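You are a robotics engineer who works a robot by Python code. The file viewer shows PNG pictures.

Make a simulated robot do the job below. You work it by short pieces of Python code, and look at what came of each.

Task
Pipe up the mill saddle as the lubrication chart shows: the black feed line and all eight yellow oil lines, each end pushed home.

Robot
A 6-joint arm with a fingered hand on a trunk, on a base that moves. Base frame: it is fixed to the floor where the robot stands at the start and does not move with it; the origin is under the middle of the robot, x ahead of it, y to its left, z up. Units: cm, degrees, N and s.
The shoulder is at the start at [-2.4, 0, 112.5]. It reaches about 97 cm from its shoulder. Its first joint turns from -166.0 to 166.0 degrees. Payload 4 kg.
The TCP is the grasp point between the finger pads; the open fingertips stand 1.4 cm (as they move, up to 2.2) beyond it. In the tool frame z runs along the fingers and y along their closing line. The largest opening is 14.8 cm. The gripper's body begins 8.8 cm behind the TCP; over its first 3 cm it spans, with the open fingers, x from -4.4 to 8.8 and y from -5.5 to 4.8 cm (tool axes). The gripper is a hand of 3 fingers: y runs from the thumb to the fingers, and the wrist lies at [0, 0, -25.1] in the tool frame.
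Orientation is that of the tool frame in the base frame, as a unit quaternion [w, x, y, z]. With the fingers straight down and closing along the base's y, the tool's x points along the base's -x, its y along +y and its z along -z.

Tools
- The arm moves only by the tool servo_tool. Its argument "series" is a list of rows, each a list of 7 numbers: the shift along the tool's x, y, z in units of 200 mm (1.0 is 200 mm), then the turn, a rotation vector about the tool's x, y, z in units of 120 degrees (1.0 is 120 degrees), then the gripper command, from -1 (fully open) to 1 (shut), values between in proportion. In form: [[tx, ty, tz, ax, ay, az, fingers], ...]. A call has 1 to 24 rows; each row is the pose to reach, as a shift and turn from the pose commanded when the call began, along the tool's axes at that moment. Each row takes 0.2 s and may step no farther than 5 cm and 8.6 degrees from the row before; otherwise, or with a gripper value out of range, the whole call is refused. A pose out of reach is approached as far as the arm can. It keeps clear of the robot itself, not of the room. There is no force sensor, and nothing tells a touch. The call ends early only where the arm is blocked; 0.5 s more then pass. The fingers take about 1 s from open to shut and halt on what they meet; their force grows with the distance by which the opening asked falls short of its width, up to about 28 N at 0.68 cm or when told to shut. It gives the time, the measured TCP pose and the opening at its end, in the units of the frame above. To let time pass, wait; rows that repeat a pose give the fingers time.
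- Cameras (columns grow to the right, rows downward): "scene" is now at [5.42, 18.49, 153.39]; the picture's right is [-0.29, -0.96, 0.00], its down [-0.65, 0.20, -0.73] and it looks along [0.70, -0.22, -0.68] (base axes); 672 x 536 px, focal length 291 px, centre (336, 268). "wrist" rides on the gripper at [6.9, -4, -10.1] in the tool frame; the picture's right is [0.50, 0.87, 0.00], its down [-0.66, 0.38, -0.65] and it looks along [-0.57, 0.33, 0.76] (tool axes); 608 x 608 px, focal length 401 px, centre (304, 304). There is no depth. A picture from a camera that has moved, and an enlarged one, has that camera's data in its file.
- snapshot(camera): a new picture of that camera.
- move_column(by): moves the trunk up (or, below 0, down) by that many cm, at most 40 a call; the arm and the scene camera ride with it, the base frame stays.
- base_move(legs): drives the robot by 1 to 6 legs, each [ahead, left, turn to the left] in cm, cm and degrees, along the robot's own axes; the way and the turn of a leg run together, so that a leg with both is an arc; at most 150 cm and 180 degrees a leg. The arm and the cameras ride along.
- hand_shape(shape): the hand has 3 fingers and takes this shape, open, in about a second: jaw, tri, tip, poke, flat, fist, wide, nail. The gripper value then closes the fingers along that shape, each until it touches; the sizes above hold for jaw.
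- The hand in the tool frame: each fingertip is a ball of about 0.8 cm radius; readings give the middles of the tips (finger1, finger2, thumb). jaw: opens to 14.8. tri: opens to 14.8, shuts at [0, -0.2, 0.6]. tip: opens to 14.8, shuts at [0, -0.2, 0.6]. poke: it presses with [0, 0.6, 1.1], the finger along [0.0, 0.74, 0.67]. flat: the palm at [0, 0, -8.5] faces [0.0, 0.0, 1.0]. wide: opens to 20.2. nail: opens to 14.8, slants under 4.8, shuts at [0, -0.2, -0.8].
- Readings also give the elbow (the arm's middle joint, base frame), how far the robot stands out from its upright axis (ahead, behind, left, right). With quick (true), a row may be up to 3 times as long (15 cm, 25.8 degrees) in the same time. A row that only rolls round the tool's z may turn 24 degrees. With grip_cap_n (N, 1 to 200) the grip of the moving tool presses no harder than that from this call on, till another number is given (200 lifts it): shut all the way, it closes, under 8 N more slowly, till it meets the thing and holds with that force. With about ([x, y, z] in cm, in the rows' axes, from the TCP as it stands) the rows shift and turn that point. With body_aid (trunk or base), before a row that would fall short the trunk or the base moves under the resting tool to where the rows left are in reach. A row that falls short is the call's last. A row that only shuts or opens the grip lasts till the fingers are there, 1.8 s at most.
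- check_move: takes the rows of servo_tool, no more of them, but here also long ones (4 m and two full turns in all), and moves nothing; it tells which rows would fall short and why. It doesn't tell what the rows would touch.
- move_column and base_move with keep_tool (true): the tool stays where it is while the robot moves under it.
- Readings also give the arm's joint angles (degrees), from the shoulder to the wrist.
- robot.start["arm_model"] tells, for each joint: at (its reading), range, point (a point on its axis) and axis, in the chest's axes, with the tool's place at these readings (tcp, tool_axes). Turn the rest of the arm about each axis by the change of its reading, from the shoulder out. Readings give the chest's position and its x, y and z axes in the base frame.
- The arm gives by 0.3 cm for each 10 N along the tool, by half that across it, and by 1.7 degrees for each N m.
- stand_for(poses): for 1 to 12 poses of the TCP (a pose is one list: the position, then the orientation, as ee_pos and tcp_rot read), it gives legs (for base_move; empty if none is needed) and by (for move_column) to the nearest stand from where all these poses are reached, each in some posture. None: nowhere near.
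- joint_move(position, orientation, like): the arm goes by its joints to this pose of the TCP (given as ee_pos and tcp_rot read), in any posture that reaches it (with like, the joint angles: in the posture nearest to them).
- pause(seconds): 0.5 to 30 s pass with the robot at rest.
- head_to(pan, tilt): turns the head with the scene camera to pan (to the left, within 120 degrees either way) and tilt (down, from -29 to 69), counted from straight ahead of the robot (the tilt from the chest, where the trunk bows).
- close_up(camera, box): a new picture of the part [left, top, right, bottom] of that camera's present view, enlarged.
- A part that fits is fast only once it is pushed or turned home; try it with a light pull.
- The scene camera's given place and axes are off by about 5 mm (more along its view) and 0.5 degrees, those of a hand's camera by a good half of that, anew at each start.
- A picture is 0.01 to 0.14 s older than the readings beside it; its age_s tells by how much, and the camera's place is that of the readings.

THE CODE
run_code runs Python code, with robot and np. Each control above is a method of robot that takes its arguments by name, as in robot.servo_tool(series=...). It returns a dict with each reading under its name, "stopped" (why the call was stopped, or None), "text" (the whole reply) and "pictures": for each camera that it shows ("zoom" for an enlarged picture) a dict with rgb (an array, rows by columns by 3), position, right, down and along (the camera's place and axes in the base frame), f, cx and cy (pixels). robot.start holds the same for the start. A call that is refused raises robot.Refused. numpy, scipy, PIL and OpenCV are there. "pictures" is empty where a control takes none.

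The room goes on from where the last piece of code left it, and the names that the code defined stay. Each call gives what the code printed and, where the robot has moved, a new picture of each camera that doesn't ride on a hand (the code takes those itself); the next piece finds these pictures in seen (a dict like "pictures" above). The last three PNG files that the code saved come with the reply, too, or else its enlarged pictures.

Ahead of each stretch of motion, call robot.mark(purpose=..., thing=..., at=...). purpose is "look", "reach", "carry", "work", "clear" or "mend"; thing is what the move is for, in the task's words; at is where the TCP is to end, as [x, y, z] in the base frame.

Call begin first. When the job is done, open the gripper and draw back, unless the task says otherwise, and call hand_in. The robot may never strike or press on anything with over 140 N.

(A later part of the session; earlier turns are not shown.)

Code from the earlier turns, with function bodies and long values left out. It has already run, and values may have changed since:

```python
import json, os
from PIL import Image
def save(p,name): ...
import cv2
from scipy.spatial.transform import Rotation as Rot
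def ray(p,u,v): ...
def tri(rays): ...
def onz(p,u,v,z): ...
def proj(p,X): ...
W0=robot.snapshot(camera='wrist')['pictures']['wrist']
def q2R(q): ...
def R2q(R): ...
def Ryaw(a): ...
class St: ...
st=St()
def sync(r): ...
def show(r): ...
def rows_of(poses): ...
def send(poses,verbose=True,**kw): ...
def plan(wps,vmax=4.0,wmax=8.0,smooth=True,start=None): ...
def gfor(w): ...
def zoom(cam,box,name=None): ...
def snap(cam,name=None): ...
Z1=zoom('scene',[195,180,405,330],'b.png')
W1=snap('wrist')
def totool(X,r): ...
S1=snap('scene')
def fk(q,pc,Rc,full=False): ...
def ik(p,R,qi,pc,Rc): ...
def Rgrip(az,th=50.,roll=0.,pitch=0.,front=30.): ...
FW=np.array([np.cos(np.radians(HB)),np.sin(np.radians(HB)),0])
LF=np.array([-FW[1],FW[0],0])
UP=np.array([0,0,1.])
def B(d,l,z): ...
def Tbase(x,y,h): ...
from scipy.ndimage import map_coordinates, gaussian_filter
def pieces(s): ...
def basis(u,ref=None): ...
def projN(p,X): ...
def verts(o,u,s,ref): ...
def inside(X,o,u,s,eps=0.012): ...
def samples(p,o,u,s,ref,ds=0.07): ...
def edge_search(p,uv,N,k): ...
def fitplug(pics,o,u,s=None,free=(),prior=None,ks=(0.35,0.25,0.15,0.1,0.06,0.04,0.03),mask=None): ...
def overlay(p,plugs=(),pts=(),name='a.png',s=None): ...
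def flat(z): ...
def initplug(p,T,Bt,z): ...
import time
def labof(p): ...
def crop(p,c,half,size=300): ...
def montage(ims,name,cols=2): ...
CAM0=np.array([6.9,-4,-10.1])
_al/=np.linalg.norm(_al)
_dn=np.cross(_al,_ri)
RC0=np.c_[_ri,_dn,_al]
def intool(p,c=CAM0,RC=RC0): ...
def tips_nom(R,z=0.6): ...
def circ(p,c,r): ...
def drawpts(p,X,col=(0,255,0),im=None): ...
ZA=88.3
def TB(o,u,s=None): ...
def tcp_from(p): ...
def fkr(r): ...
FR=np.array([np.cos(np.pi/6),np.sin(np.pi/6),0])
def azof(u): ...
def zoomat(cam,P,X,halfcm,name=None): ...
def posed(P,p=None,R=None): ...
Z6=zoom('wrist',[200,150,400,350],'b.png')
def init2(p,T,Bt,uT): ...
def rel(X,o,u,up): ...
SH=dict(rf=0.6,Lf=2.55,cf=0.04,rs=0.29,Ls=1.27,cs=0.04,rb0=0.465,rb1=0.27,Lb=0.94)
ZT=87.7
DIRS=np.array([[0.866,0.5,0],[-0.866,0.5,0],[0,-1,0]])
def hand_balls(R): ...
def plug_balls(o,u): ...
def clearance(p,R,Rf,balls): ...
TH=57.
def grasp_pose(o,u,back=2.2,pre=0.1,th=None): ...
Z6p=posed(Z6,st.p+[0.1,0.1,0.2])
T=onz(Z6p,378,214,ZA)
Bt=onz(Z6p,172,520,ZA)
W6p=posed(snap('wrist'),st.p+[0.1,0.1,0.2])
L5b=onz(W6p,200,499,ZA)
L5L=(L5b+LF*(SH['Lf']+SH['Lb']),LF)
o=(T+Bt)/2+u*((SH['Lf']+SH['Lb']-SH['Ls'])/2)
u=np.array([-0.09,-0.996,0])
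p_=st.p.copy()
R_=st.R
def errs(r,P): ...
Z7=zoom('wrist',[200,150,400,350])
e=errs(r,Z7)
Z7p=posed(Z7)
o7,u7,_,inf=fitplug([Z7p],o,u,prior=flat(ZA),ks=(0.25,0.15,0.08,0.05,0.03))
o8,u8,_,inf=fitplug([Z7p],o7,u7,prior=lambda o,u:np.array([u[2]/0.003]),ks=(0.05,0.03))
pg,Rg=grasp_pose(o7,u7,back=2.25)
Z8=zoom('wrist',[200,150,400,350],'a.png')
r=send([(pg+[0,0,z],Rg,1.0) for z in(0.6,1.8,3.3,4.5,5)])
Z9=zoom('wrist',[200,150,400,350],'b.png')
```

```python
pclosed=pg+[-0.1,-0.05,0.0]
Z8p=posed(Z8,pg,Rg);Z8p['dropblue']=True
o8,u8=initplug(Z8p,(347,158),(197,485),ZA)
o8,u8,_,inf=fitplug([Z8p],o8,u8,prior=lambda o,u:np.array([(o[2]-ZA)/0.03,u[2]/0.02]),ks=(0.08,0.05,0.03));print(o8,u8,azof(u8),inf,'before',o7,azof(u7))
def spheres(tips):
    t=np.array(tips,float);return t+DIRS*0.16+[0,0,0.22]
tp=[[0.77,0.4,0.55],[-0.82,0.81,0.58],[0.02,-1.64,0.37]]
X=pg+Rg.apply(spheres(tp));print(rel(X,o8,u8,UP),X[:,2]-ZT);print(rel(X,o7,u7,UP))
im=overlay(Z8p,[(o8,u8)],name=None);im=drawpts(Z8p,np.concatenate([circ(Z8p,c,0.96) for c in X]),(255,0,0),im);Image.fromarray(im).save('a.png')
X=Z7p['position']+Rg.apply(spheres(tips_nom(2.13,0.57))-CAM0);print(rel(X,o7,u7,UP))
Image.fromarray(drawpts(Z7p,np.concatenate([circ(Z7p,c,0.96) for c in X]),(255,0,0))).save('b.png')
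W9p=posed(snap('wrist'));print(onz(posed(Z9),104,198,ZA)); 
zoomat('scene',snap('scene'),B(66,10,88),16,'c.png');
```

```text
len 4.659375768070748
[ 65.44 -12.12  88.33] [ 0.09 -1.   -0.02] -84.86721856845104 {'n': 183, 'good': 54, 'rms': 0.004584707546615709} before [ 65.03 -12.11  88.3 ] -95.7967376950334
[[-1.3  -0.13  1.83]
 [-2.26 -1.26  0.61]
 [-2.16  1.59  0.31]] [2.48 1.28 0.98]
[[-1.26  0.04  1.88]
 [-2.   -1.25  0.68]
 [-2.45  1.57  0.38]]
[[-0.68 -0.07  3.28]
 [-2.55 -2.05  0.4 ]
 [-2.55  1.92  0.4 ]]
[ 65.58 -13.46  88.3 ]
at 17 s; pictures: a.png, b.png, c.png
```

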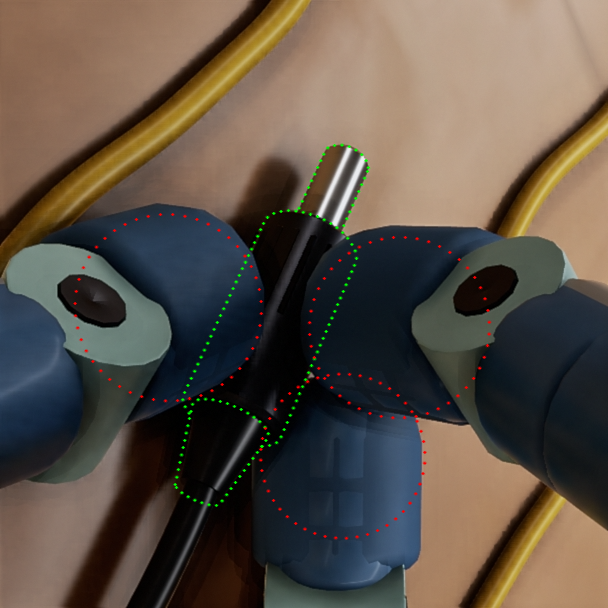

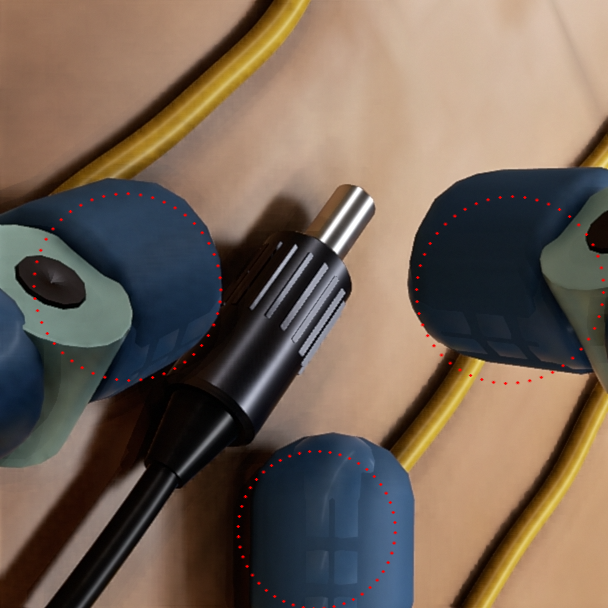

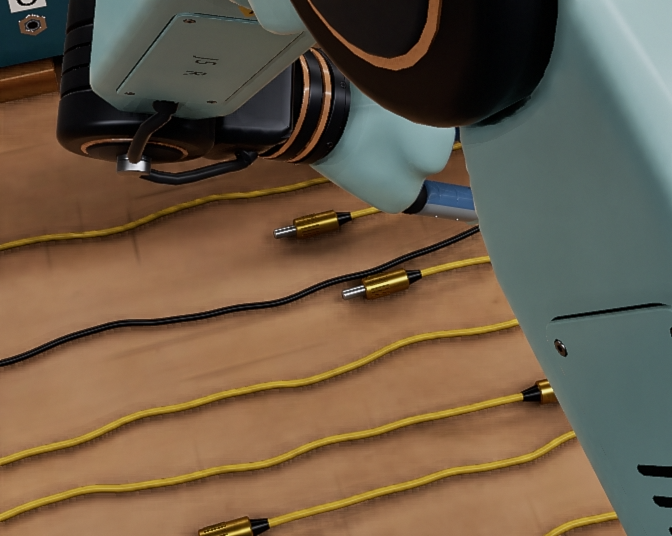

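```python
def grasp_pose(o,u,back=1.95,pre=0.05,th=None):
    R=Rgrip(azof(u),th or TH);c=np.array(o)-np.array(u)*back;c[2]=ZT+0.96+0.15-pre
    return c-R.apply(-0.875*FR+[0,0,0.82]),R
u=np.array([0.0,-1,0]);o=np.array([65.58,-13.46,ZA])-u*SH['Ls']
pg,Rg=grasp_pose(o,u)
robot.mark(purpose='mend',thing='black feed line, right end',at=pg.tolist())
r=send(plan([(pg+[0,0,3],Rg,gfor(2.7)),(pg+[0,0,0.7],Rg,gfor(2.7))],vmax=1.6))
BOX=[200,150,400,350]
Z7=zoom('wrist',BOX);e=errs(r,Z7);print('err',e)
Z7p=posed(Z7);Z7p['dropblue']=False
o7,u7,_,inf=fitplug([Z7p],o,u,prior=flat(ZA),ks=(0.3,0.25,0.15,0.08,0.05,0.03));print(o7,u7,inf)
im=overlay(Z7p,[(o7,u7)],name=None)
X=st.p+st.R.apply(spheres(tips_nom(2.15,0.57)))
Image.fromarray(drawpts(Z7p,np.concatenate([circ(Z7p,c,0.96) for c in X]),(255,0,0),im)).save('a.png')
o8,u8,_,inf=fitplug([Z7p],o7,u7,prior=lambda o,u:np.array([u[2]/0.003]),ks=(0.05,0.03));print(o8,u8,inf)
```

```text
t 18.1 pos [65.64, -10.09, 90.65] w 2.73 tips [[1.87, 1.1, 0.58], [-1.89, 1.06, 0.58], [0.0, -2.09, 0.58]] j [-17.4, 43.8, 0.0, 101.5, 113.6, -67.6, 31.2] stop None
  err [ 0.06 -0.06  0.01] [-0.07  0.03 -0.15]
err [-0.03 -0.04  0.04]
[ 65.55 -12.17  88.3 ] [ 0.02 -1.    0.  ] {'n': 182, 'good': 52, 'rms': 0.007616237262601636}
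[ 65.56 -12.16  88.32] [ 0.02 -1.    0.  ] {'n': 182, 'good': 52, 'rms': 0.007548671812803798}
at 18 s; pictures: scene, a.png
```

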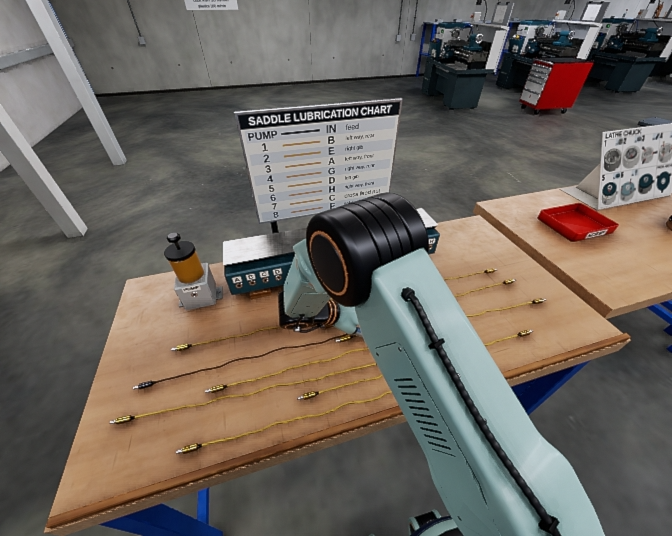

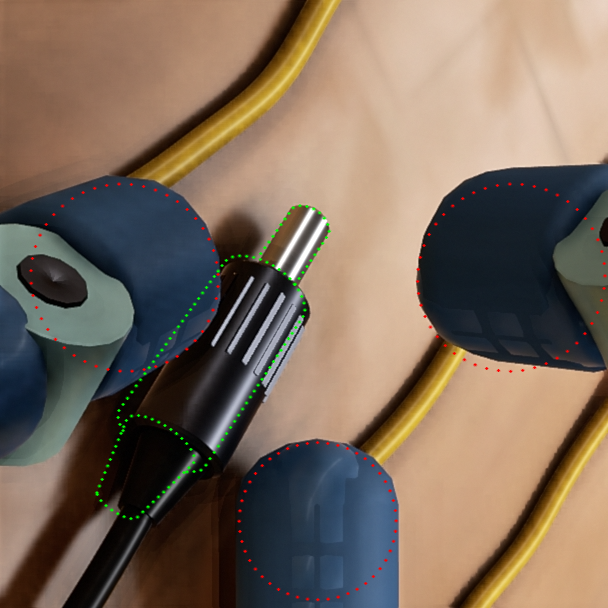

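```python
def gradmaps(p,sig):
    key=('g',round(sig,1))
    if key not in p:
        L=cv2.cvtColor(np.asarray(p['rgb']).astype(np.float32)/255,cv2.COLOR_RGB2Lab)
        L[...,0]=np.where(L[...,0]>55,55+(L[...,0]-55)*0.35,L[...,0])
        gx=np.stack([gaussian_filter(L[...,c],1.0,order=(0,1)) for c in range(3)],-1);gy=np.stack([gaussian_filter(L[...,c],1.0,order=(1,0)) for c in range(3)],-1)
        xx,yy,xy=(gx*gx).sum(-1),(gy*gy).sum(-1),(gx*gy).sum(-1);m=np.sqrt(xx+yy)+1e-6;w=np.clip((m-0.5)/2.0,0,1)
        c2=(xx-yy)/m**2*w;s2=2*xy/m**2*w
        p[key]=(gaussian_filter(c2,sig).astype(np.float32),gaussian_filter(s2,sig).astype(np.float32))
    return p[key]
def score(p,uv,N,sig):
    c2,s2=gradmaps(p,sig);H,Wd=c2.shape
    x=np.clip(np.round(uv[...,0]-.5).astype(int),0,Wd-1);y=np.clip(np.round(uv[...,1]-.5).astype(int),0,H-1)
    return (c2[y,x]*(N[:,0]**2-N[:,1]**2)+s2[y,x]*2*N[:,0]*N[:,1]).mean(-1)
def coarse_flat(p,o,u,rng=0.5,yaw=14,step=0.05):
    sc=p['f']/((o-p['position'])@p['along']);sig=max(1,step*sc*0.6);best=(-9,)
    g=np.arange(-rng,rng+1e-6,step);D=np.stack(list(np.meshgrid(g,g))+[np.zeros((len(g),len(g)))],-1).reshape(-1,3);c=o-u*1.1
    for a in np.arange(-yaw,yaw+.1,max(1.5,step*30)):
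        uu=Rot.from_euler('z',a,degrees=True).apply(u);oo=c+uu*1.1
        I,J,Wt,N,X=samples(p,oo,uu,SH,UP,0.1);s=score(p,projN(p,X[None]+D[:,None]),N,sig);i=s.argmax()
        if s[i]>best[0]: best=(s[i],oo+D[i],uu)
    return best
def findflat(p,o,u,rng=0.5,yaw=14,step=0.05,z=None):
    z=z or ZA;o=np.array([o[0],o[1],z]);u=np.array([u[0],u[1],0.]);u/=np.linalg.norm(u)
    s,o,u=coarse_flat(p,o,u,rng,yaw,step);o,u,_,inf=fitplug([p],o,u,prior=flat(z),ks=(0.06,0.04,0.03));inf['score']=round(float(s),3);return o,u,inf
o7,u7,inf=findflat(Z7p,o,u);print(o7,u7,inf);overlay(Z7p,[(o7,u7)],name='a.png')
o8,u8,_,inf=fitplug([Z7p],o7,u7,prior=lambda o,u:np.array([u[2]/0.003]),ks=(0.05,0.03));print(o8,u8,inf)
```

```text
[ 65.48 -12.19  88.3 ] [ 0.09 -1.   -0.  ] {'n': 183, 'good': 107, 'rms': 0.006788363554930154, 'score': 0.379}
[ 65.5  -12.17  88.33] [ 0.09 -1.   -0.01] {'n': 183, 'good': 108, 'rms': 0.006576888991495058}
at 18 s; pictures: a.png
```

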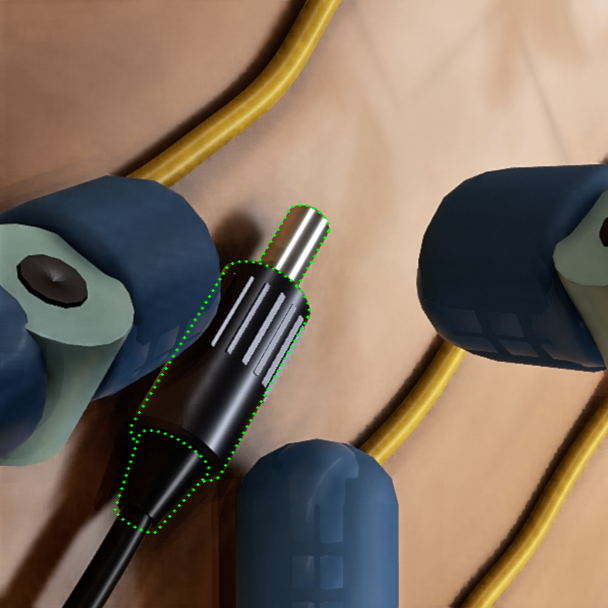

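```python
pg,Rg=grasp_pose(o7,u7);print(pg-st.p)
r=send([(pg+[0,0,0.25],Rg,gfor(2.7)),(pg+[0,0,0.1],Rg,gfor(2.1)),(pg,Rg,gfor(1.6)),(pg,Rg,gfor(1.15))])
Z8=zoom('wrist',BOX);print(errs(r,Z8))
def showhand(Z,r,o,u,name,pri=None):
    Zp=posed(Z);X=st.p+st.R.apply(spheres(r['fingertips']))
    o,u,_,inf=fitplug([Zp],o,u,prior=pri or (lambda o,u:np.array([(o[2]-ZA)/0.05,u[2]/0.03])),ks=(0.15,0.08,0.05,0.03));print(o,u,azof(u),inf)
    print(rel(X,o,u,UP),np.linalg.norm(np.array(r['fingertips'])[:,:2],axis=1))
    im=overlay(Zp,[(o,u)],name=None);Image.fromarray(drawpts(Zp,np.concatenate([circ(Zp,c,0.96) for c in X]),(255,0,0),im)).save(name)
    return o,u
o8,u8=showhand(Z8,r,o7,u7,'a.png')
```

```text
[-0.3  -0.01 -0.7 ]
t 19.7 pos [65.26, -9.9, 90.17] w 1.46 tips [[0.82, 0.3, 0.35], [-0.58, 0.76, 0.13], [0.0, -1.14, 0.41]] j [-17.6, 42.5, 0.0, 106.4, 108.0, -64.0, 33.9] stop None
  err [-0.02  0.14  0.23] [ 0.08 -0.21 -0.24]
[-0.04  0.04  0.21]
[ 65.44 -12.17  88.28] [ 0.08 -1.    0.01] -85.34821152376608 {'n': 181, 'good': 22, 'rms': 0.006540270879632217}
[[-1.09  0.17  2.21]
 [-1.93 -1.07  1.31]
 [-1.97  1.14  0.79]] [0.87 0.96 1.14]
at 20 s; pictures: scene, a.png
```

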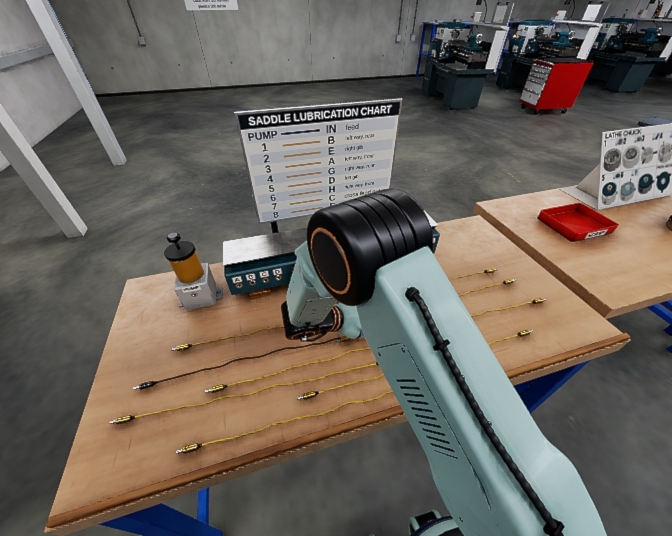

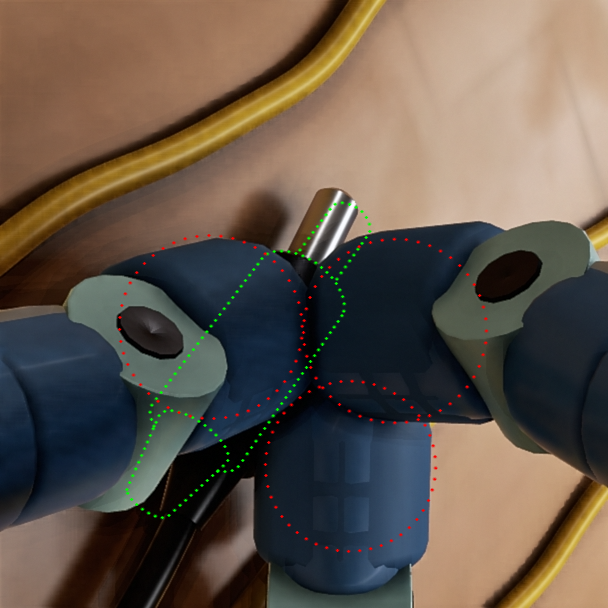

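```python
CAMN=np.array([6.9,-4,-10.1])
def tcp_from(p):
    Rc=np.c_[p['right'],p['down'],p['along']];R=Rot.from_matrix(Rc@RC0.T);return np.array(p['position'])-R.apply(CAMN),R
CAM0=CAMN-0.3*_al+0.14*_dn
def spheres(tips): return np.array(tips,float)+DIRS*0.15
def reposed(P,Pold):
    q=dict(Pold);Rm=np.c_[q['right'],q['down'],q['along']]@RC0.T;return q
q=dict(Z7p);q['position']=Z7p['position']-0.3*Z7p['along']+0.14*Z7p['down']
oo,uu,_,inf=fitplug([q],o7+q['position']-Z7p['position'],u7,prior=lambda o,u:np.array([u[2]/0.003]),ks=(0.05,0.03));print(oo,uu,inf)
ZA=88.55;ZT=87.95
def grasp_pose(o,u,back=1.9,gap=0.05,th=None):
    R=Rgrip(azof(u),th or TH);c=np.array(o)-np.array(u)*back;c[2]=ZT+1.0+gap
    return c-R.apply(-0.885*FR+[0,0,0.58]),R
robot.mark(purpose='mend',thing='black feed line, right end',at=pg.tolist())
r=send([(pg+[0,0,0.5],Rg,gfor(2.7)),(pg+[0,0,0.8],Rg,gfor(2.7))],grip_cap_n=5)
Z7=zoom('wrist',BOX);print('err',errs(r,Z7))
Z7p=posed(Z7);Z7p['dropblue']=False
o7,u7,inf=findflat(Z7p,oo,uu);print(o7,u7,inf)
im=overlay(Z7p,[(o7,u7)],name=None)
X=st.p+st.R.apply(spheres(tips_nom(2.15,0.57)))
Image.fromarray(drawpts(Z7p,np.concatenate([circ(Z7p,c,0.98) for c in X]),(255,0,0),im)).save('a.png')
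```

```text
[ 65.58 -11.93  88.54] [ 0.09 -1.   -0.01] {'n': 183, 'good': 108, 'rms': 0.006576888099953382}
t 20.7 pos [65.19, -10.09, 90.68] w 2.51 tips [[1.77, 0.95, 0.58], [-1.75, 1.02, 0.61], [0.03, -2.08, 0.59]] j [-17.6, 41.5, 0.0, 106.9, 108.2, -64.0, 33.3] stop None
  err [-0.09 -0.05 -0.06] [ 0.22 -0.22 -0.17]
err [-0.12 -0.12  0.  ]
[ 65.6  -12.02  88.55] [ 0.12 -0.99 -0.  ] {'n': 182, 'good': 86, 'rms': 0.006175113457709851, 'score': 0.326}
at 21 s; pictures: scene, a.png
```

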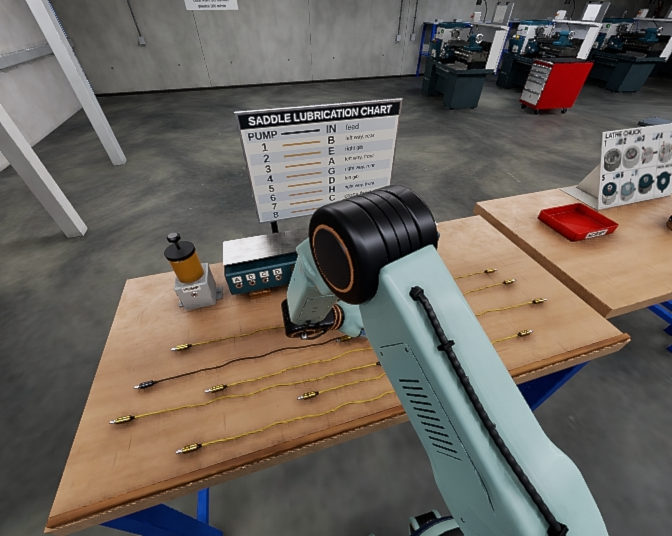

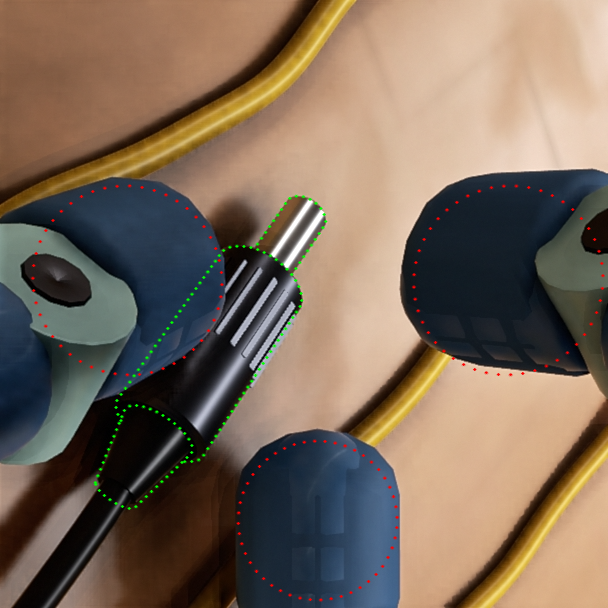

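```python
pg,Rg=grasp_pose(o7,u7);print(pg-st.p)
robot.mark(purpose='mend',thing='black feed line, right end',at=pg.tolist())
r=send([(pg+[0,0,0.25],Rg,st.g),(pg+[0,0,0.05],Rg,gfor(2.15)),(pg,Rg,gfor(2.15))],grip_cap_n=5)
Za_=zoom('wrist',BOX)
def showhand(Z,r,o,u,name,pri=None):
    Zp=posed(Z);X=st.p+st.R.apply(spheres(r['fingertips']))
    if pri is None: o,u,inf=findflat(Zp,o,u,rng=0.4)
    else: o,u,_,inf=fitplug([Zp],o,u,prior=pri,ks=(0.15,0.08,0.05,0.03))
    print(o,u,azof(u),inf)
    print(rel(X,o,u,UP),np.linalg.norm(np.array(r['fingertips'])[:,:2],axis=1))
    im=overlay(Zp,[(o,u)],name=None);Image.fromarray(drawpts(Zp,np.concatenate([circ(Zp,c,0.98) for c in X]),(255,0,0),im)).save(name)
    return o,u
oa,ua=showhand(Za_,r,o7,u7,'a.png');print(errs(r,Za_))
r=send([(pg,Rg,1.0)])
Z8=zoom('wrist',BOX);print(errs(r,Z8))
o8,u8=showhand(Z8,r,oa,ua,'b.png')
```

```text
[ 0.09 -0.09 -0.68]
t 21.7 pos [65.37, -10.19, 90.05] w 2.13 tips [[1.68, 0.86, 0.6], [-1.59, 0.92, 0.58], [-0.03, -1.88, 0.52]] j [-17.5, 42.1, 0.0, 107.5, 106.2, -63.4, 34.2] stop None
  err [ 0.   -0.06 -0.01] [ 0.01 -0.02 -0.05]
[ 65.67 -11.88  88.55] [ 0.06 -1.    0.  ] -86.45880743977735 {'n': 181, 'good': 49, 'rms': 0.007616990203749713, 'score': 0.313}
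[[-0.16 -0.    2.89]
 [-1.72 -1.92  0.36]
 [-2.    1.54  0.35]] [1.89 1.84 1.88]
[-0.03 -0.1   0.13]
t 22.7 pos [65.36, -10.2, 90.05] w 0.51 tips [[0.57, 0.3, 0.57], [-1.09, 0.61, 0.66], [0.02, -1.46, 0.7]] j [-17.5, 42.1, 0.0, 107.5, 106.2, -63.4, 34.2] stop None
  err [-0.01 -0.07 -0.01] [ 0.01 -0.02 -0.05]
[-0.04 -0.11  0.13]
[ 66.29 -11.56  88.55] [ 0.26 -0.97 -0.  ] -75.06551027960424 {'n': 183, 'good': 34, 'rms': 0.006916184071349983, 'score': 0.165}
[[-0.72 -0.63  1.86]
 [-1.63 -1.74  0.55]
 [-1.27  0.84  0.47]] [0.64 1.25 1.46]
at 23 s; pictures: scene, a.png, b.png
```

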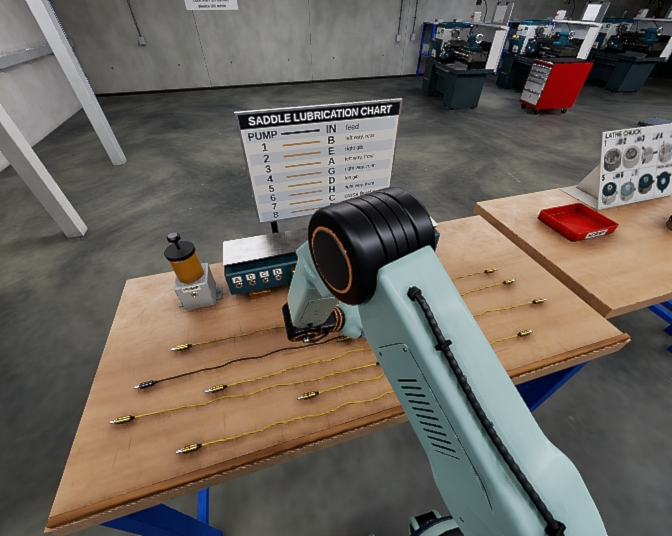

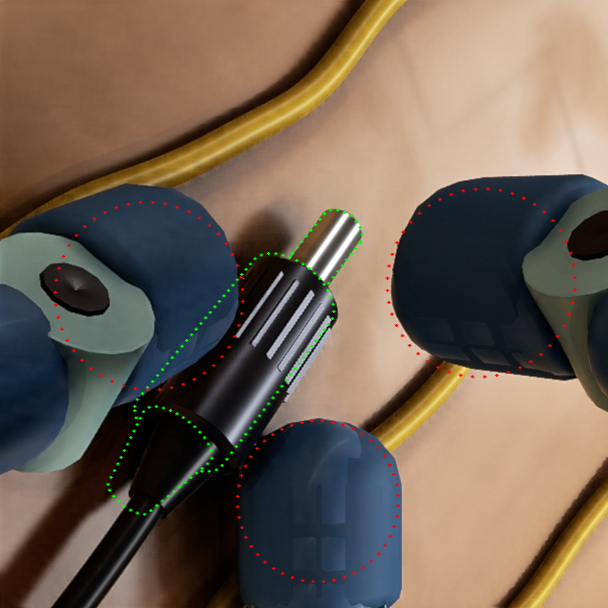

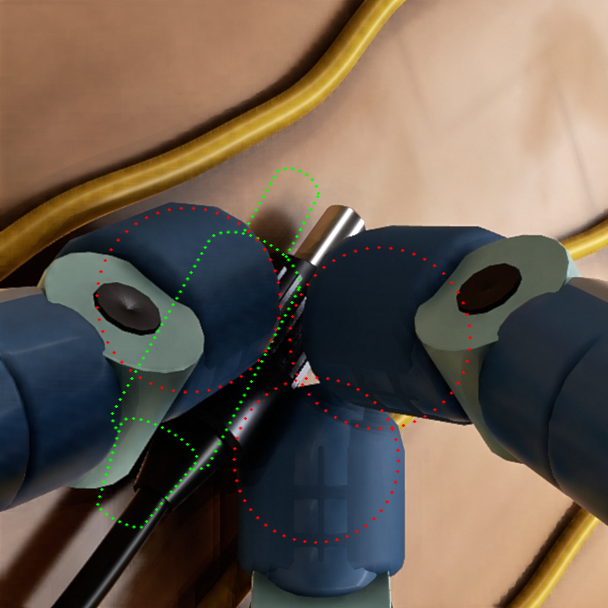

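```python
robot.mark(purpose='carry',thing='black feed line to port IN',at=B(79,14.6,95).tolist())
r=send([(pg+[0,0,z],Rg,1.0) for z in(0.3,0.9,1.6,2.0)])
Z9=zoom('wrist',BOX,'a.png');snap('wrist','b.png');
```

```text
t 24.0 pos [65.25, -10.27, 91.96] w 0.01 tips [[0.57, 0.3, 0.57], [-0.61, 0.38, 0.72], [0.01, -0.81, 0.65]] j [-17.5, 39.6, 0.0, 108.2, 107.1, -63.8, 32.3] stop None
  err [-0.12 -0.14 -0.1 ] [-0.05 -0.02 -0.17]
at 24 s; pictures: scene, a.png, b.png
```

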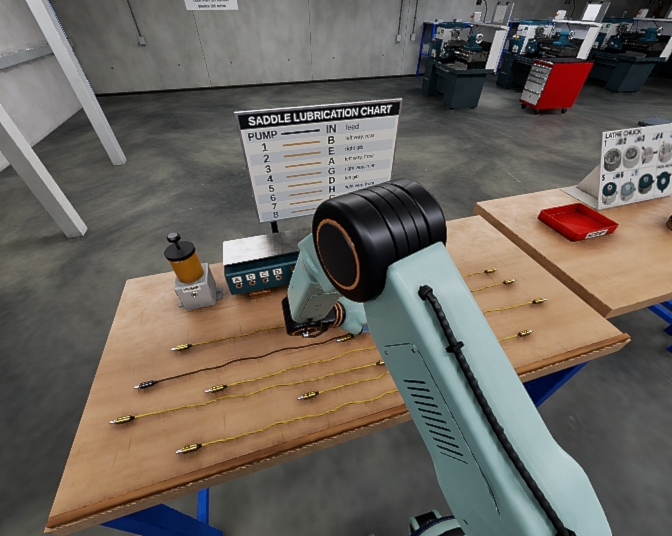

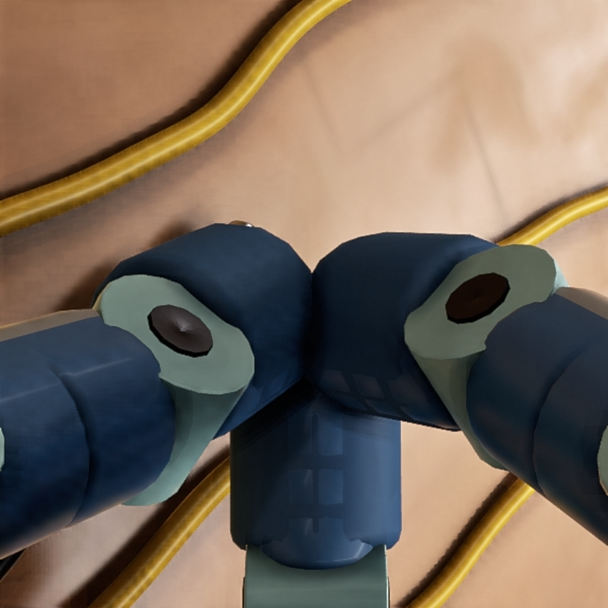

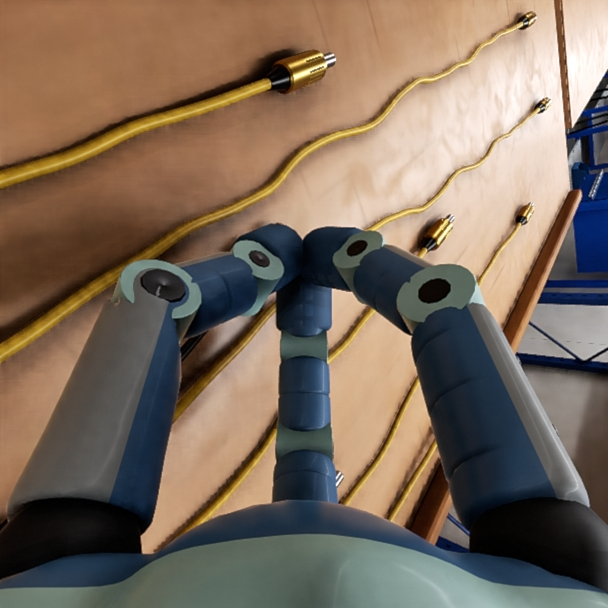

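```python
robot.mark(purpose='mend',thing='black feed line, right end',at=pg.tolist())
r=send(plan([(pg+[0,0,6.5],Rg,gfor(4.8))],vmax=2.5))
r=robot.hand_shape(shape='nail');st.g=-1.;st.r=r;show(r)
WN0=snap('wrist','a.png')
r=send(plan([(pg+[0,0,6.0],Rg,gfor(8)),(pg+[0,0,3.0],Rg,gfor(2.2))],vmax=1.0))
WN1=snap('wrist','b.png');ZN1=zoom('wrist',BOX,'c.png');print(r['text'])
```

```text
t 25.3 pos [65.38, -10.15, 96.43] w 4.69 tips [[2.8, 1.61, 0.69], [-2.66, 1.57, 0.58], [0.01, -3.17, 0.61]] j [-17.8, 33.9, 0.0, 109.1, 109.4, -65.5, 27.3] stop None
  err [ 0.01 -0.02 -0.13] [ 0.01 -0.02 -0.05]
t 26.2 pos [65.38, -10.14, 96.42] w 13.95 tips [[7.11, 4.17, 0.66], [-7.03, 4.1, 0.64], [0.04, -8.11, 0.53]] j [-17.8, 34.0, 0.0, 109.1, 109.4, -65.5, 27.3] stop None
t 27.8 pos [65.36, -10.21, 93.07] w 6.46 tips [[2.75, 1.61, -0.7], [-2.81, 1.61, -0.56], [-0.02, -4.55, 0.61]] j [-17.5, 38.3, 0.0, 108.5, 107.6, -64.2, 31.2] stop None
  err [-0.01 -0.08  0.01] [-0.02 -0.   -0.36]
t: 27.8
ee_pos: [65.36, -10.21, 93.07]
tcp_rot: [0.399, 0.785, -0.395, 0.262]
width: 6.46
shape: nail
fingertips: [[2.75, 1.61, -0.7], [-2.81, 1.61, -0.56], [-0.02, -4.55, 0.61]]
joint angles: [-17.5, 38.3, 0.0, 108.5, 107.6, -64.2, 31.2]
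elbow: [44.68, 5.99, 136.14]
joints allow a turn about the tool's z of: [140.0, -200.0]
trunk travel left (down, up): [-27.5, 4.2]
robot x, y, heading: [18.4, 1.33, -7.1]
stands out: [55.9, 27.8, 35.5, 26.0]
chest position: [12.68, 1.89, 113.0]
chest axes: [[0.984, -0.1191, -0.1322], [0.1202, 0.9927, 0.0], [0.1312, -0.0159, 0.9912]]
head pan, tilt: [-17.1, 42.7]
at 28 s; pictures: scene, a.png, b.png, c.png
```

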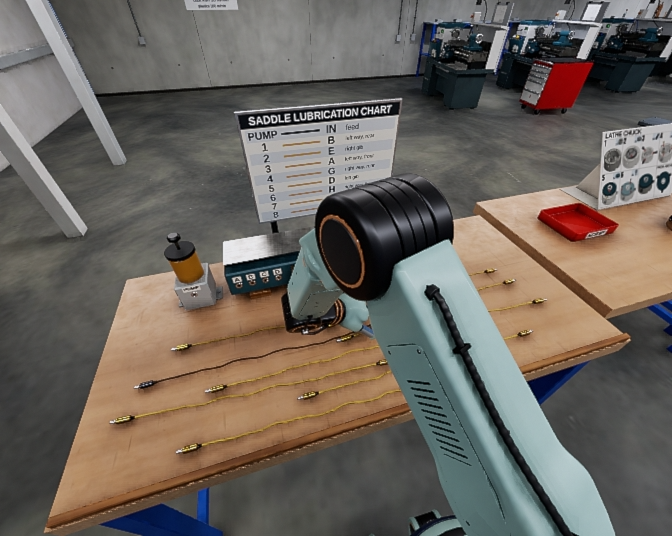

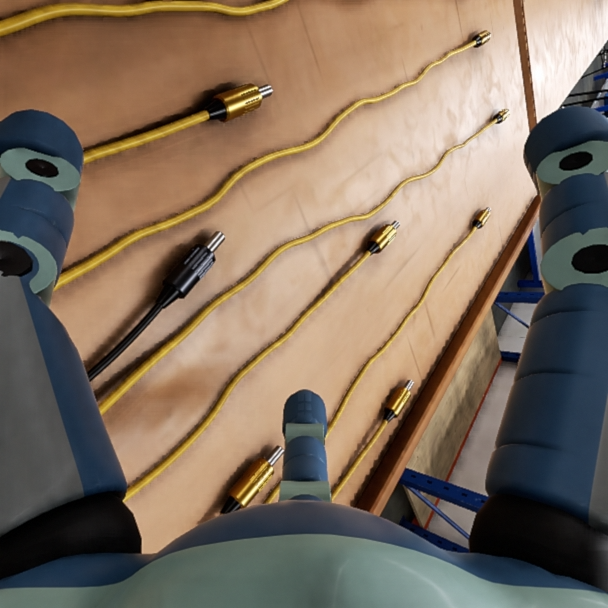

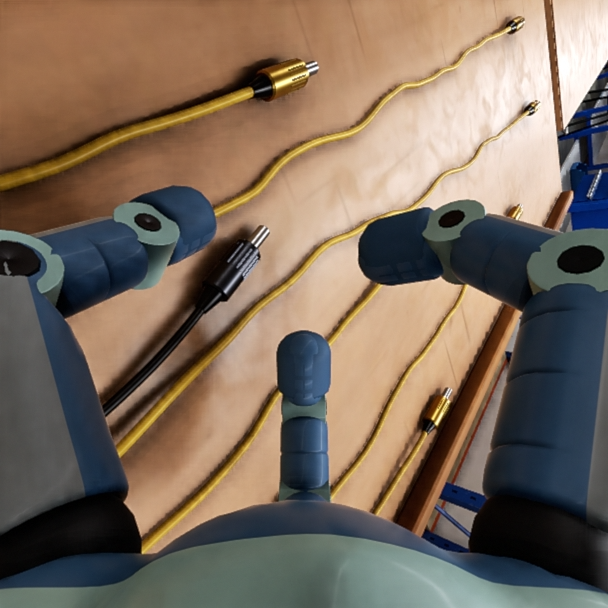

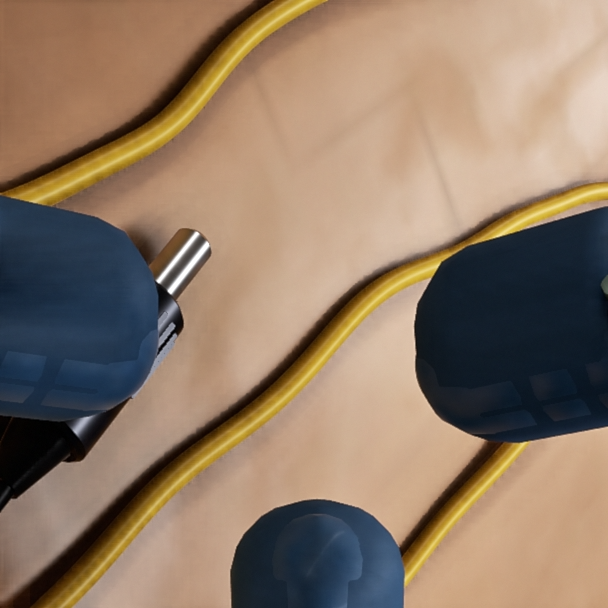

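```python
time.sleep(2.4)
rr=robot.snapshot(camera='wrist');print(rr['text']);WN1=rr['pictures']['wrist'];save(WN1,'a.png');ZN1=zoom('wrist',[170,150,430,410],'b.png')
S_=snap('scene');zoomat('scene',S_,st.p,10,'c.png');
```

```text
taken
at 28 s; pictures: a.png, b.png, c.png
```

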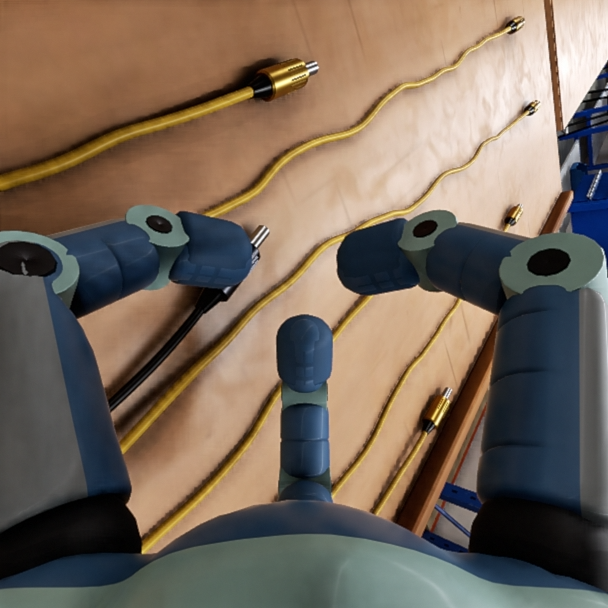

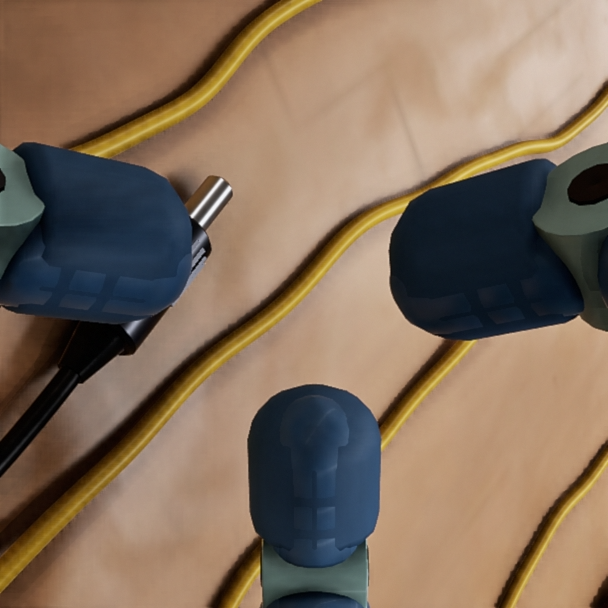

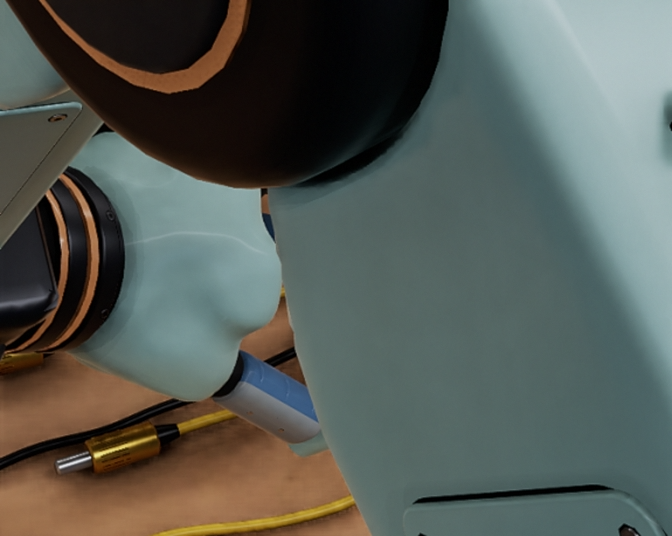

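```python
c=robot.check_move(series=[[0,0,0,0,0,0,st.g]]);print(c['text'],c.keys())
import re
def tips_now():
    t=robot.check_move(series=[[0,0,0,0,0,0,st.g]])['text'];a=np.array(json.loads(t[t.index('[['):t.index(']]')+2]));return st.R.inv().apply(a-st.p)
print(tips_now())
Zt=zoom('wrist',[0,150,270,420],'a.png');Zu=zoom('wrist',[338,150,608,420],'b.png')
def onx(p,u,v,x,n=np.array([1.,0,0])):
    o,d=ray(p,u,v);return o+d*(x-o@n)/(d@n)
for nm,P,pts in[('nail',WN1,[(158,225,.75),(25,259,.9),(218,250,0)]),('jaw2.35',W1,[(209,240,.75),(91,266,.9),(234,238,0)]),('open',W0,[(22,160,.75),(15,260,.9),(39,148,0)]),('openN',WN0,[(41,168,.75),(10,260,.9),(41,150,0)])]:
    print(nm,[onx(intool(P,CAMN),*q)[1:] for q in pts])
```

```text
every row is in reach
fingertips at the last pose, as now bent (base frame): [[65.3, -10.6, 95.1], [63.5, -9.2, 92.6], [67.4, -8.5, 92.4]] dict_keys(['stopped', 'text', 'every row is in reach', 'fingertips at the last pose, as now bent (base frame)', 'pictures'])
[[ 1.64  1.09 -0.72]
 [-1.74  1.01 -0.71]
 [-0.02 -2.57 -0.79]]
nail [array([-4.62, -1.32]), array([-6.26, -4.18]), array([-2.93, -0.16])]
jaw2.35 [array([-3.35, -0.99]), array([-5.31, -3.73]), array([-2.56,  0.8 ])]
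open [array([-7.75, -1.18]), array([-6.37, -4.29]), array([-8.21,  0.75])]
openN [array([-7.37, -1.16]), array([-6.43, -4.34]), array([-8.13,  0.7 ])]
at 28 s; pictures: scene, a.png, b.png
```

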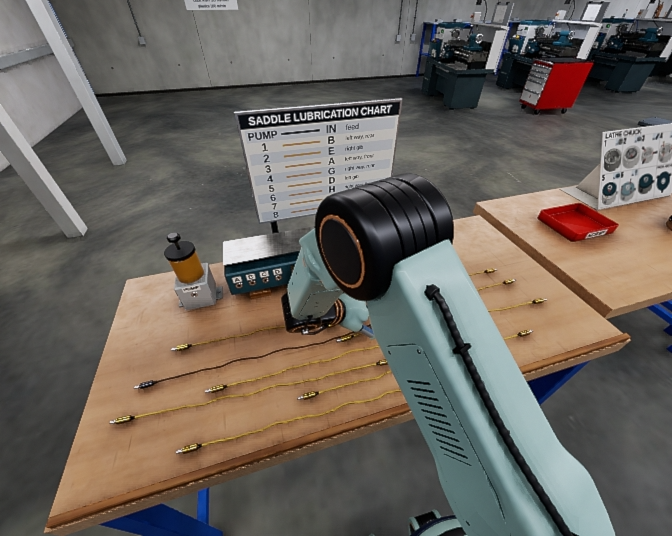

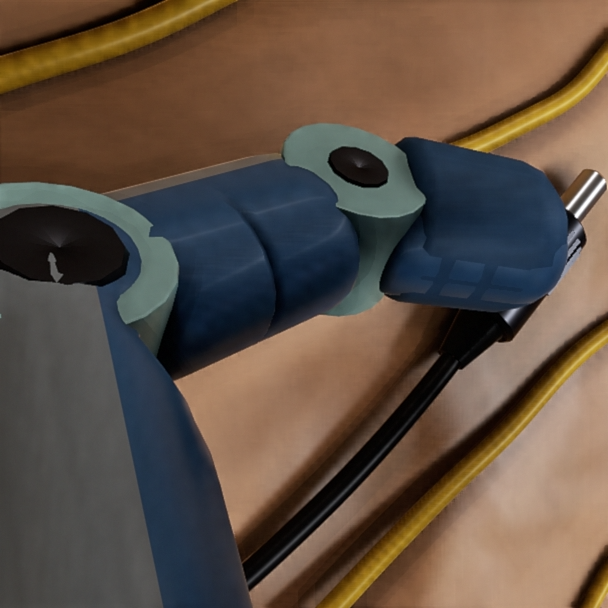

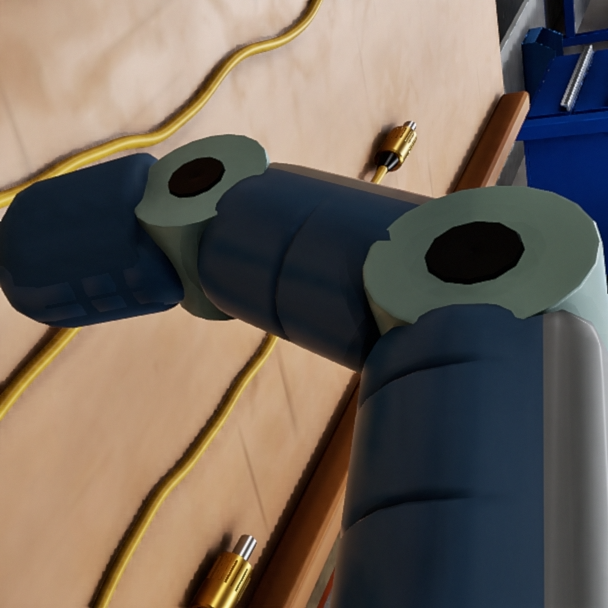

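```python
WN0p=posed(WN0,pg+[0,0,6.5],Rg);q=crop(WN0p,(192,272),60,480)
o,u=initplug(WN0p,(219,236),(158,308),ZA);o,u,inf=findflat(q,o,u,rng=0.2,yaw=6);print(o,u,azof(u),inf);overlay(q,[(o,u)],name='c.png')
print('L5',rel([onz(WN0p,*k,ZT+.22) for k in[(102,411),(150,367),(210,307),(250,277),(290,244)]],o,u,UP))
print('L7',rel([onz(WN0p,*k,ZT+.22) for k in[(65,281),(130,238),(210,204),(250,166),(300,149)]],o,u,UP))
def nail_pose(o,u,back=1.8,th=27.,lift=0.):
    R=Rgrip(azof(u),th);c=np.array(o)-np.array(u)*back
    p=c-R.apply(-0.7*FR+[0,0,-0.1]);p[2]=ZT+1.0+lift-R.apply(-1.0*FR+[0,0,-0.38])[2]
    return p,R
pg,Rg=nail_pose(o,u);print(pg)
robot.mark(purpose='mend',thing='black feed line, right end',at=pg.tolist())
r=send(plan([(pg+[0,0,1.0],Rg,gfor(2.9))],vmax=1.0))
ZN=zoom('wrist',[170,150,430,410]);print(errs(r,ZN))
ZNp=posed(ZN);o7,u7,inf=findflat(ZNp,o,u,rng=0.25,yaw=4);print(o7,u7,inf);overlay(ZNp,[(o7,u7)],name='a.png');snap('wrist','b.png');
```

```text
len 4.775659463908916
[ 65.54 -12.14  88.55] [ 0.11 -0.99  0.  ] -83.80253300139499 {'n': 188, 'good': 77, 'rms': 0.006801903754932055, 'score': 0.362}
L5 [[-8.27 -1.24 -0.38]
 [-5.71 -1.69 -0.38]
 [-1.63 -2.21 -0.38]
 [ 1.29 -3.01 -0.38]
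 [ 4.89 -3.84 -0.38]]
L7 [[-5.22  3.4  -0.38]
 [-2.11  2.85 -0.38]
 [ 2.15  1.33 -0.38]
 [ 5.66  1.14 -0.38]
 [ 9.7  -0.41 -0.38]]
[ 65.42 -11.02  89.07]
t 30.7 pos [65.38, -10.89, 90.03] w 2.72 tips [[1.91, 1.07, -0.83], [-1.92, 1.04, -0.78], [0.03, -2.14, -0.76]] j [-5.5, 31.4, 0.0, 108.3, 132.8, -39.1, 1.2] stop None
  err [-0.04  0.13 -0.04] [-0.13  0.18  0.21]
[-0.14  0.07 -0.05]
[ 65.62 -12.14  88.55] [ 0.09 -1.    0.  ] {'n': 200, 'good': 80, 'rms': 0.006610537548060212, 'score': 0.339}
at 31 s; pictures: scene, c.png, a.png, b.png
```

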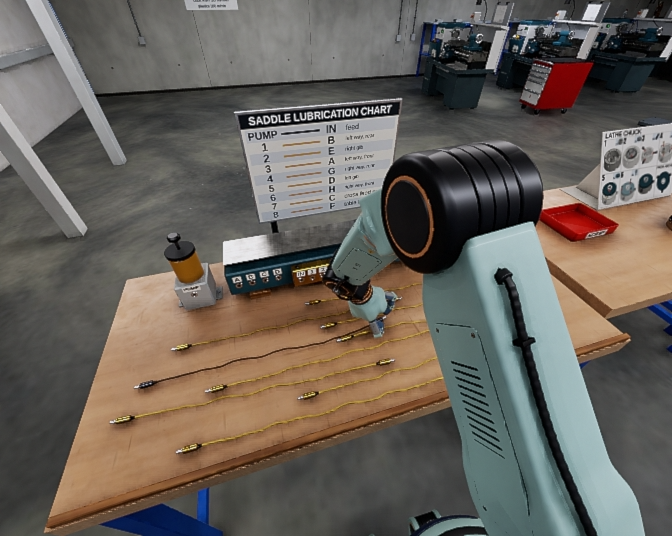

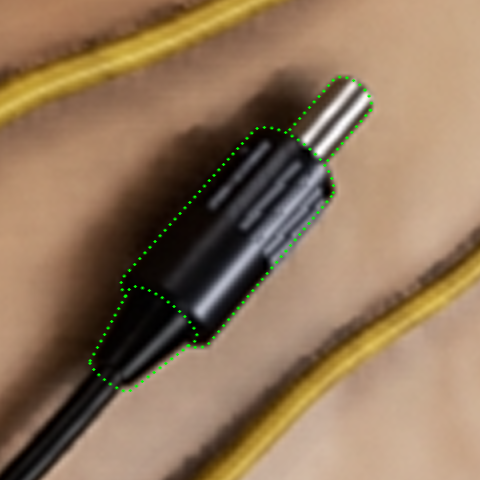

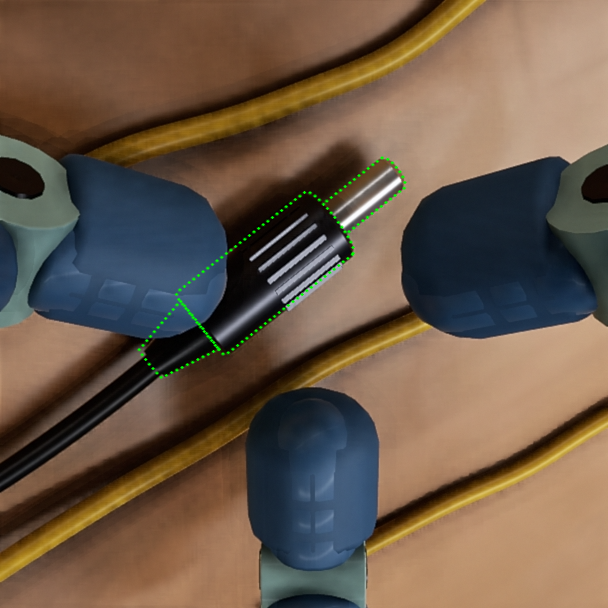

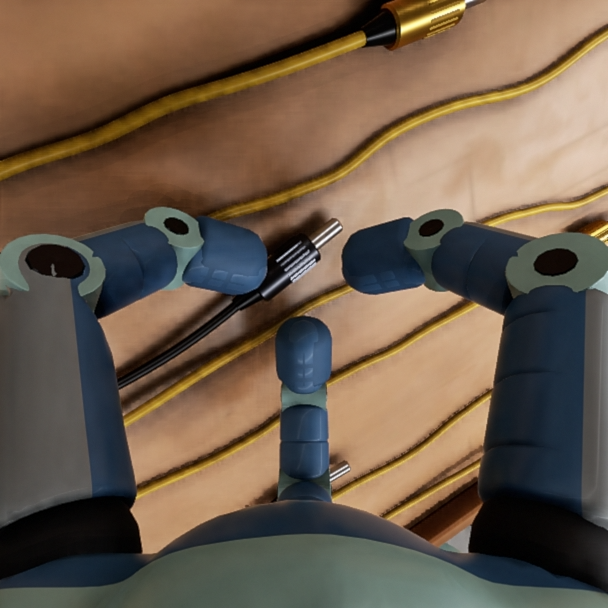

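```python
def ortho(p,d0,d1,l0,l1,z,res=12):
    d=np.arange(d1,d0,-1/res);l=np.arange(l1,l0,-1/res);X=d[:,None,None]*FW+l[None,:,None]*LF+z*UP
    uv=projN(p,X)-0.5;ok=((X-p['position'])@p['along'])>0
    im=cv2.remap(np.asarray(p['rgb']).astype(np.uint8),uv[...,0].astype(np.float32),uv[...,1].astype(np.float32),cv2.INTER_CUBIC)
    H,Wd=np.asarray(p['rgb']).shape[:2];ok&=(uv[...,0]>1)&(uv[...,0]<Wd-2)&(uv[...,1]>1)&(uv[...,1]<H-2)
    return im,ok
def grid(im,d0,d1,l0,l1,res,stp=10):
    im=np.ascontiguousarray(im)
    for d in range(int(np.ceil(d0/stp)*stp),int(d1)+1,stp):
        y=int((d1-d)*res);cv2.line(im,(0,y),(12,y),(255,255,255),1);cv2.putText(im,str(d),(14,y+4),0,0.4,(255,255,255),1)
    for l in range(int(np.ceil(l0/stp)*stp),int(l1)+1,stp):
        x=int((l1-l)*res);cv2.line(im,(x,0),(x,12),(255,255,255),1);cv2.putText(im,str(l),(x-8,24),0,0.4,(255,255,255),1)
    return im
def mosaic(ps,d0,d1,l0,l1,z,res=12):
    M=None
    for p in ps:
        im,ok=ortho(p,d0,d1,l0,l1,z,res)
        if M is None: M=np.zeros_like(im)
        M[ok]=im[ok]
    return grid(M,d0,d1,l0,l1,res)
Image.fromarray(mosaic([S1,Z1],42,90,-60,66,87.9,10)).save('a.png')
def scene_tiles(d0,d1,l0,l1,z=87.9,nx=3,ny=2):
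    S_=snap('scene');uv=projN(S_,np.array([B(d,l,z) for d in(d0,d1) for l in(l0,l1)]));a=np.clip(uv.min(0)-3,0,[672,536]);b=np.clip(uv.max(0)+3,0,[672,536]);out=[S_]
    for i in range(nx):
        for j in range(ny):
            x0=a[0]+(b[0]-a[0])*i/nx;x1=a[0]+(b[0]-a[0])*(i+1)/nx;y0=a[1]+(b[1]-a[1])*j/ny;y1=a[1]+(b[1]-a[1])*(j+1)/ny
            out.append(zoom('scene',[max(0,x0-2),max(0,y0-2),min(672,x1+2),min(536,y1+2)]))
    return out
Image.fromarray(mosaic(scene_tiles(42,90,-25,66),42,90,-25,66,87.9,14)).save('b.png')
```

```text
at 31 s; pictures: a.png, b.png
```

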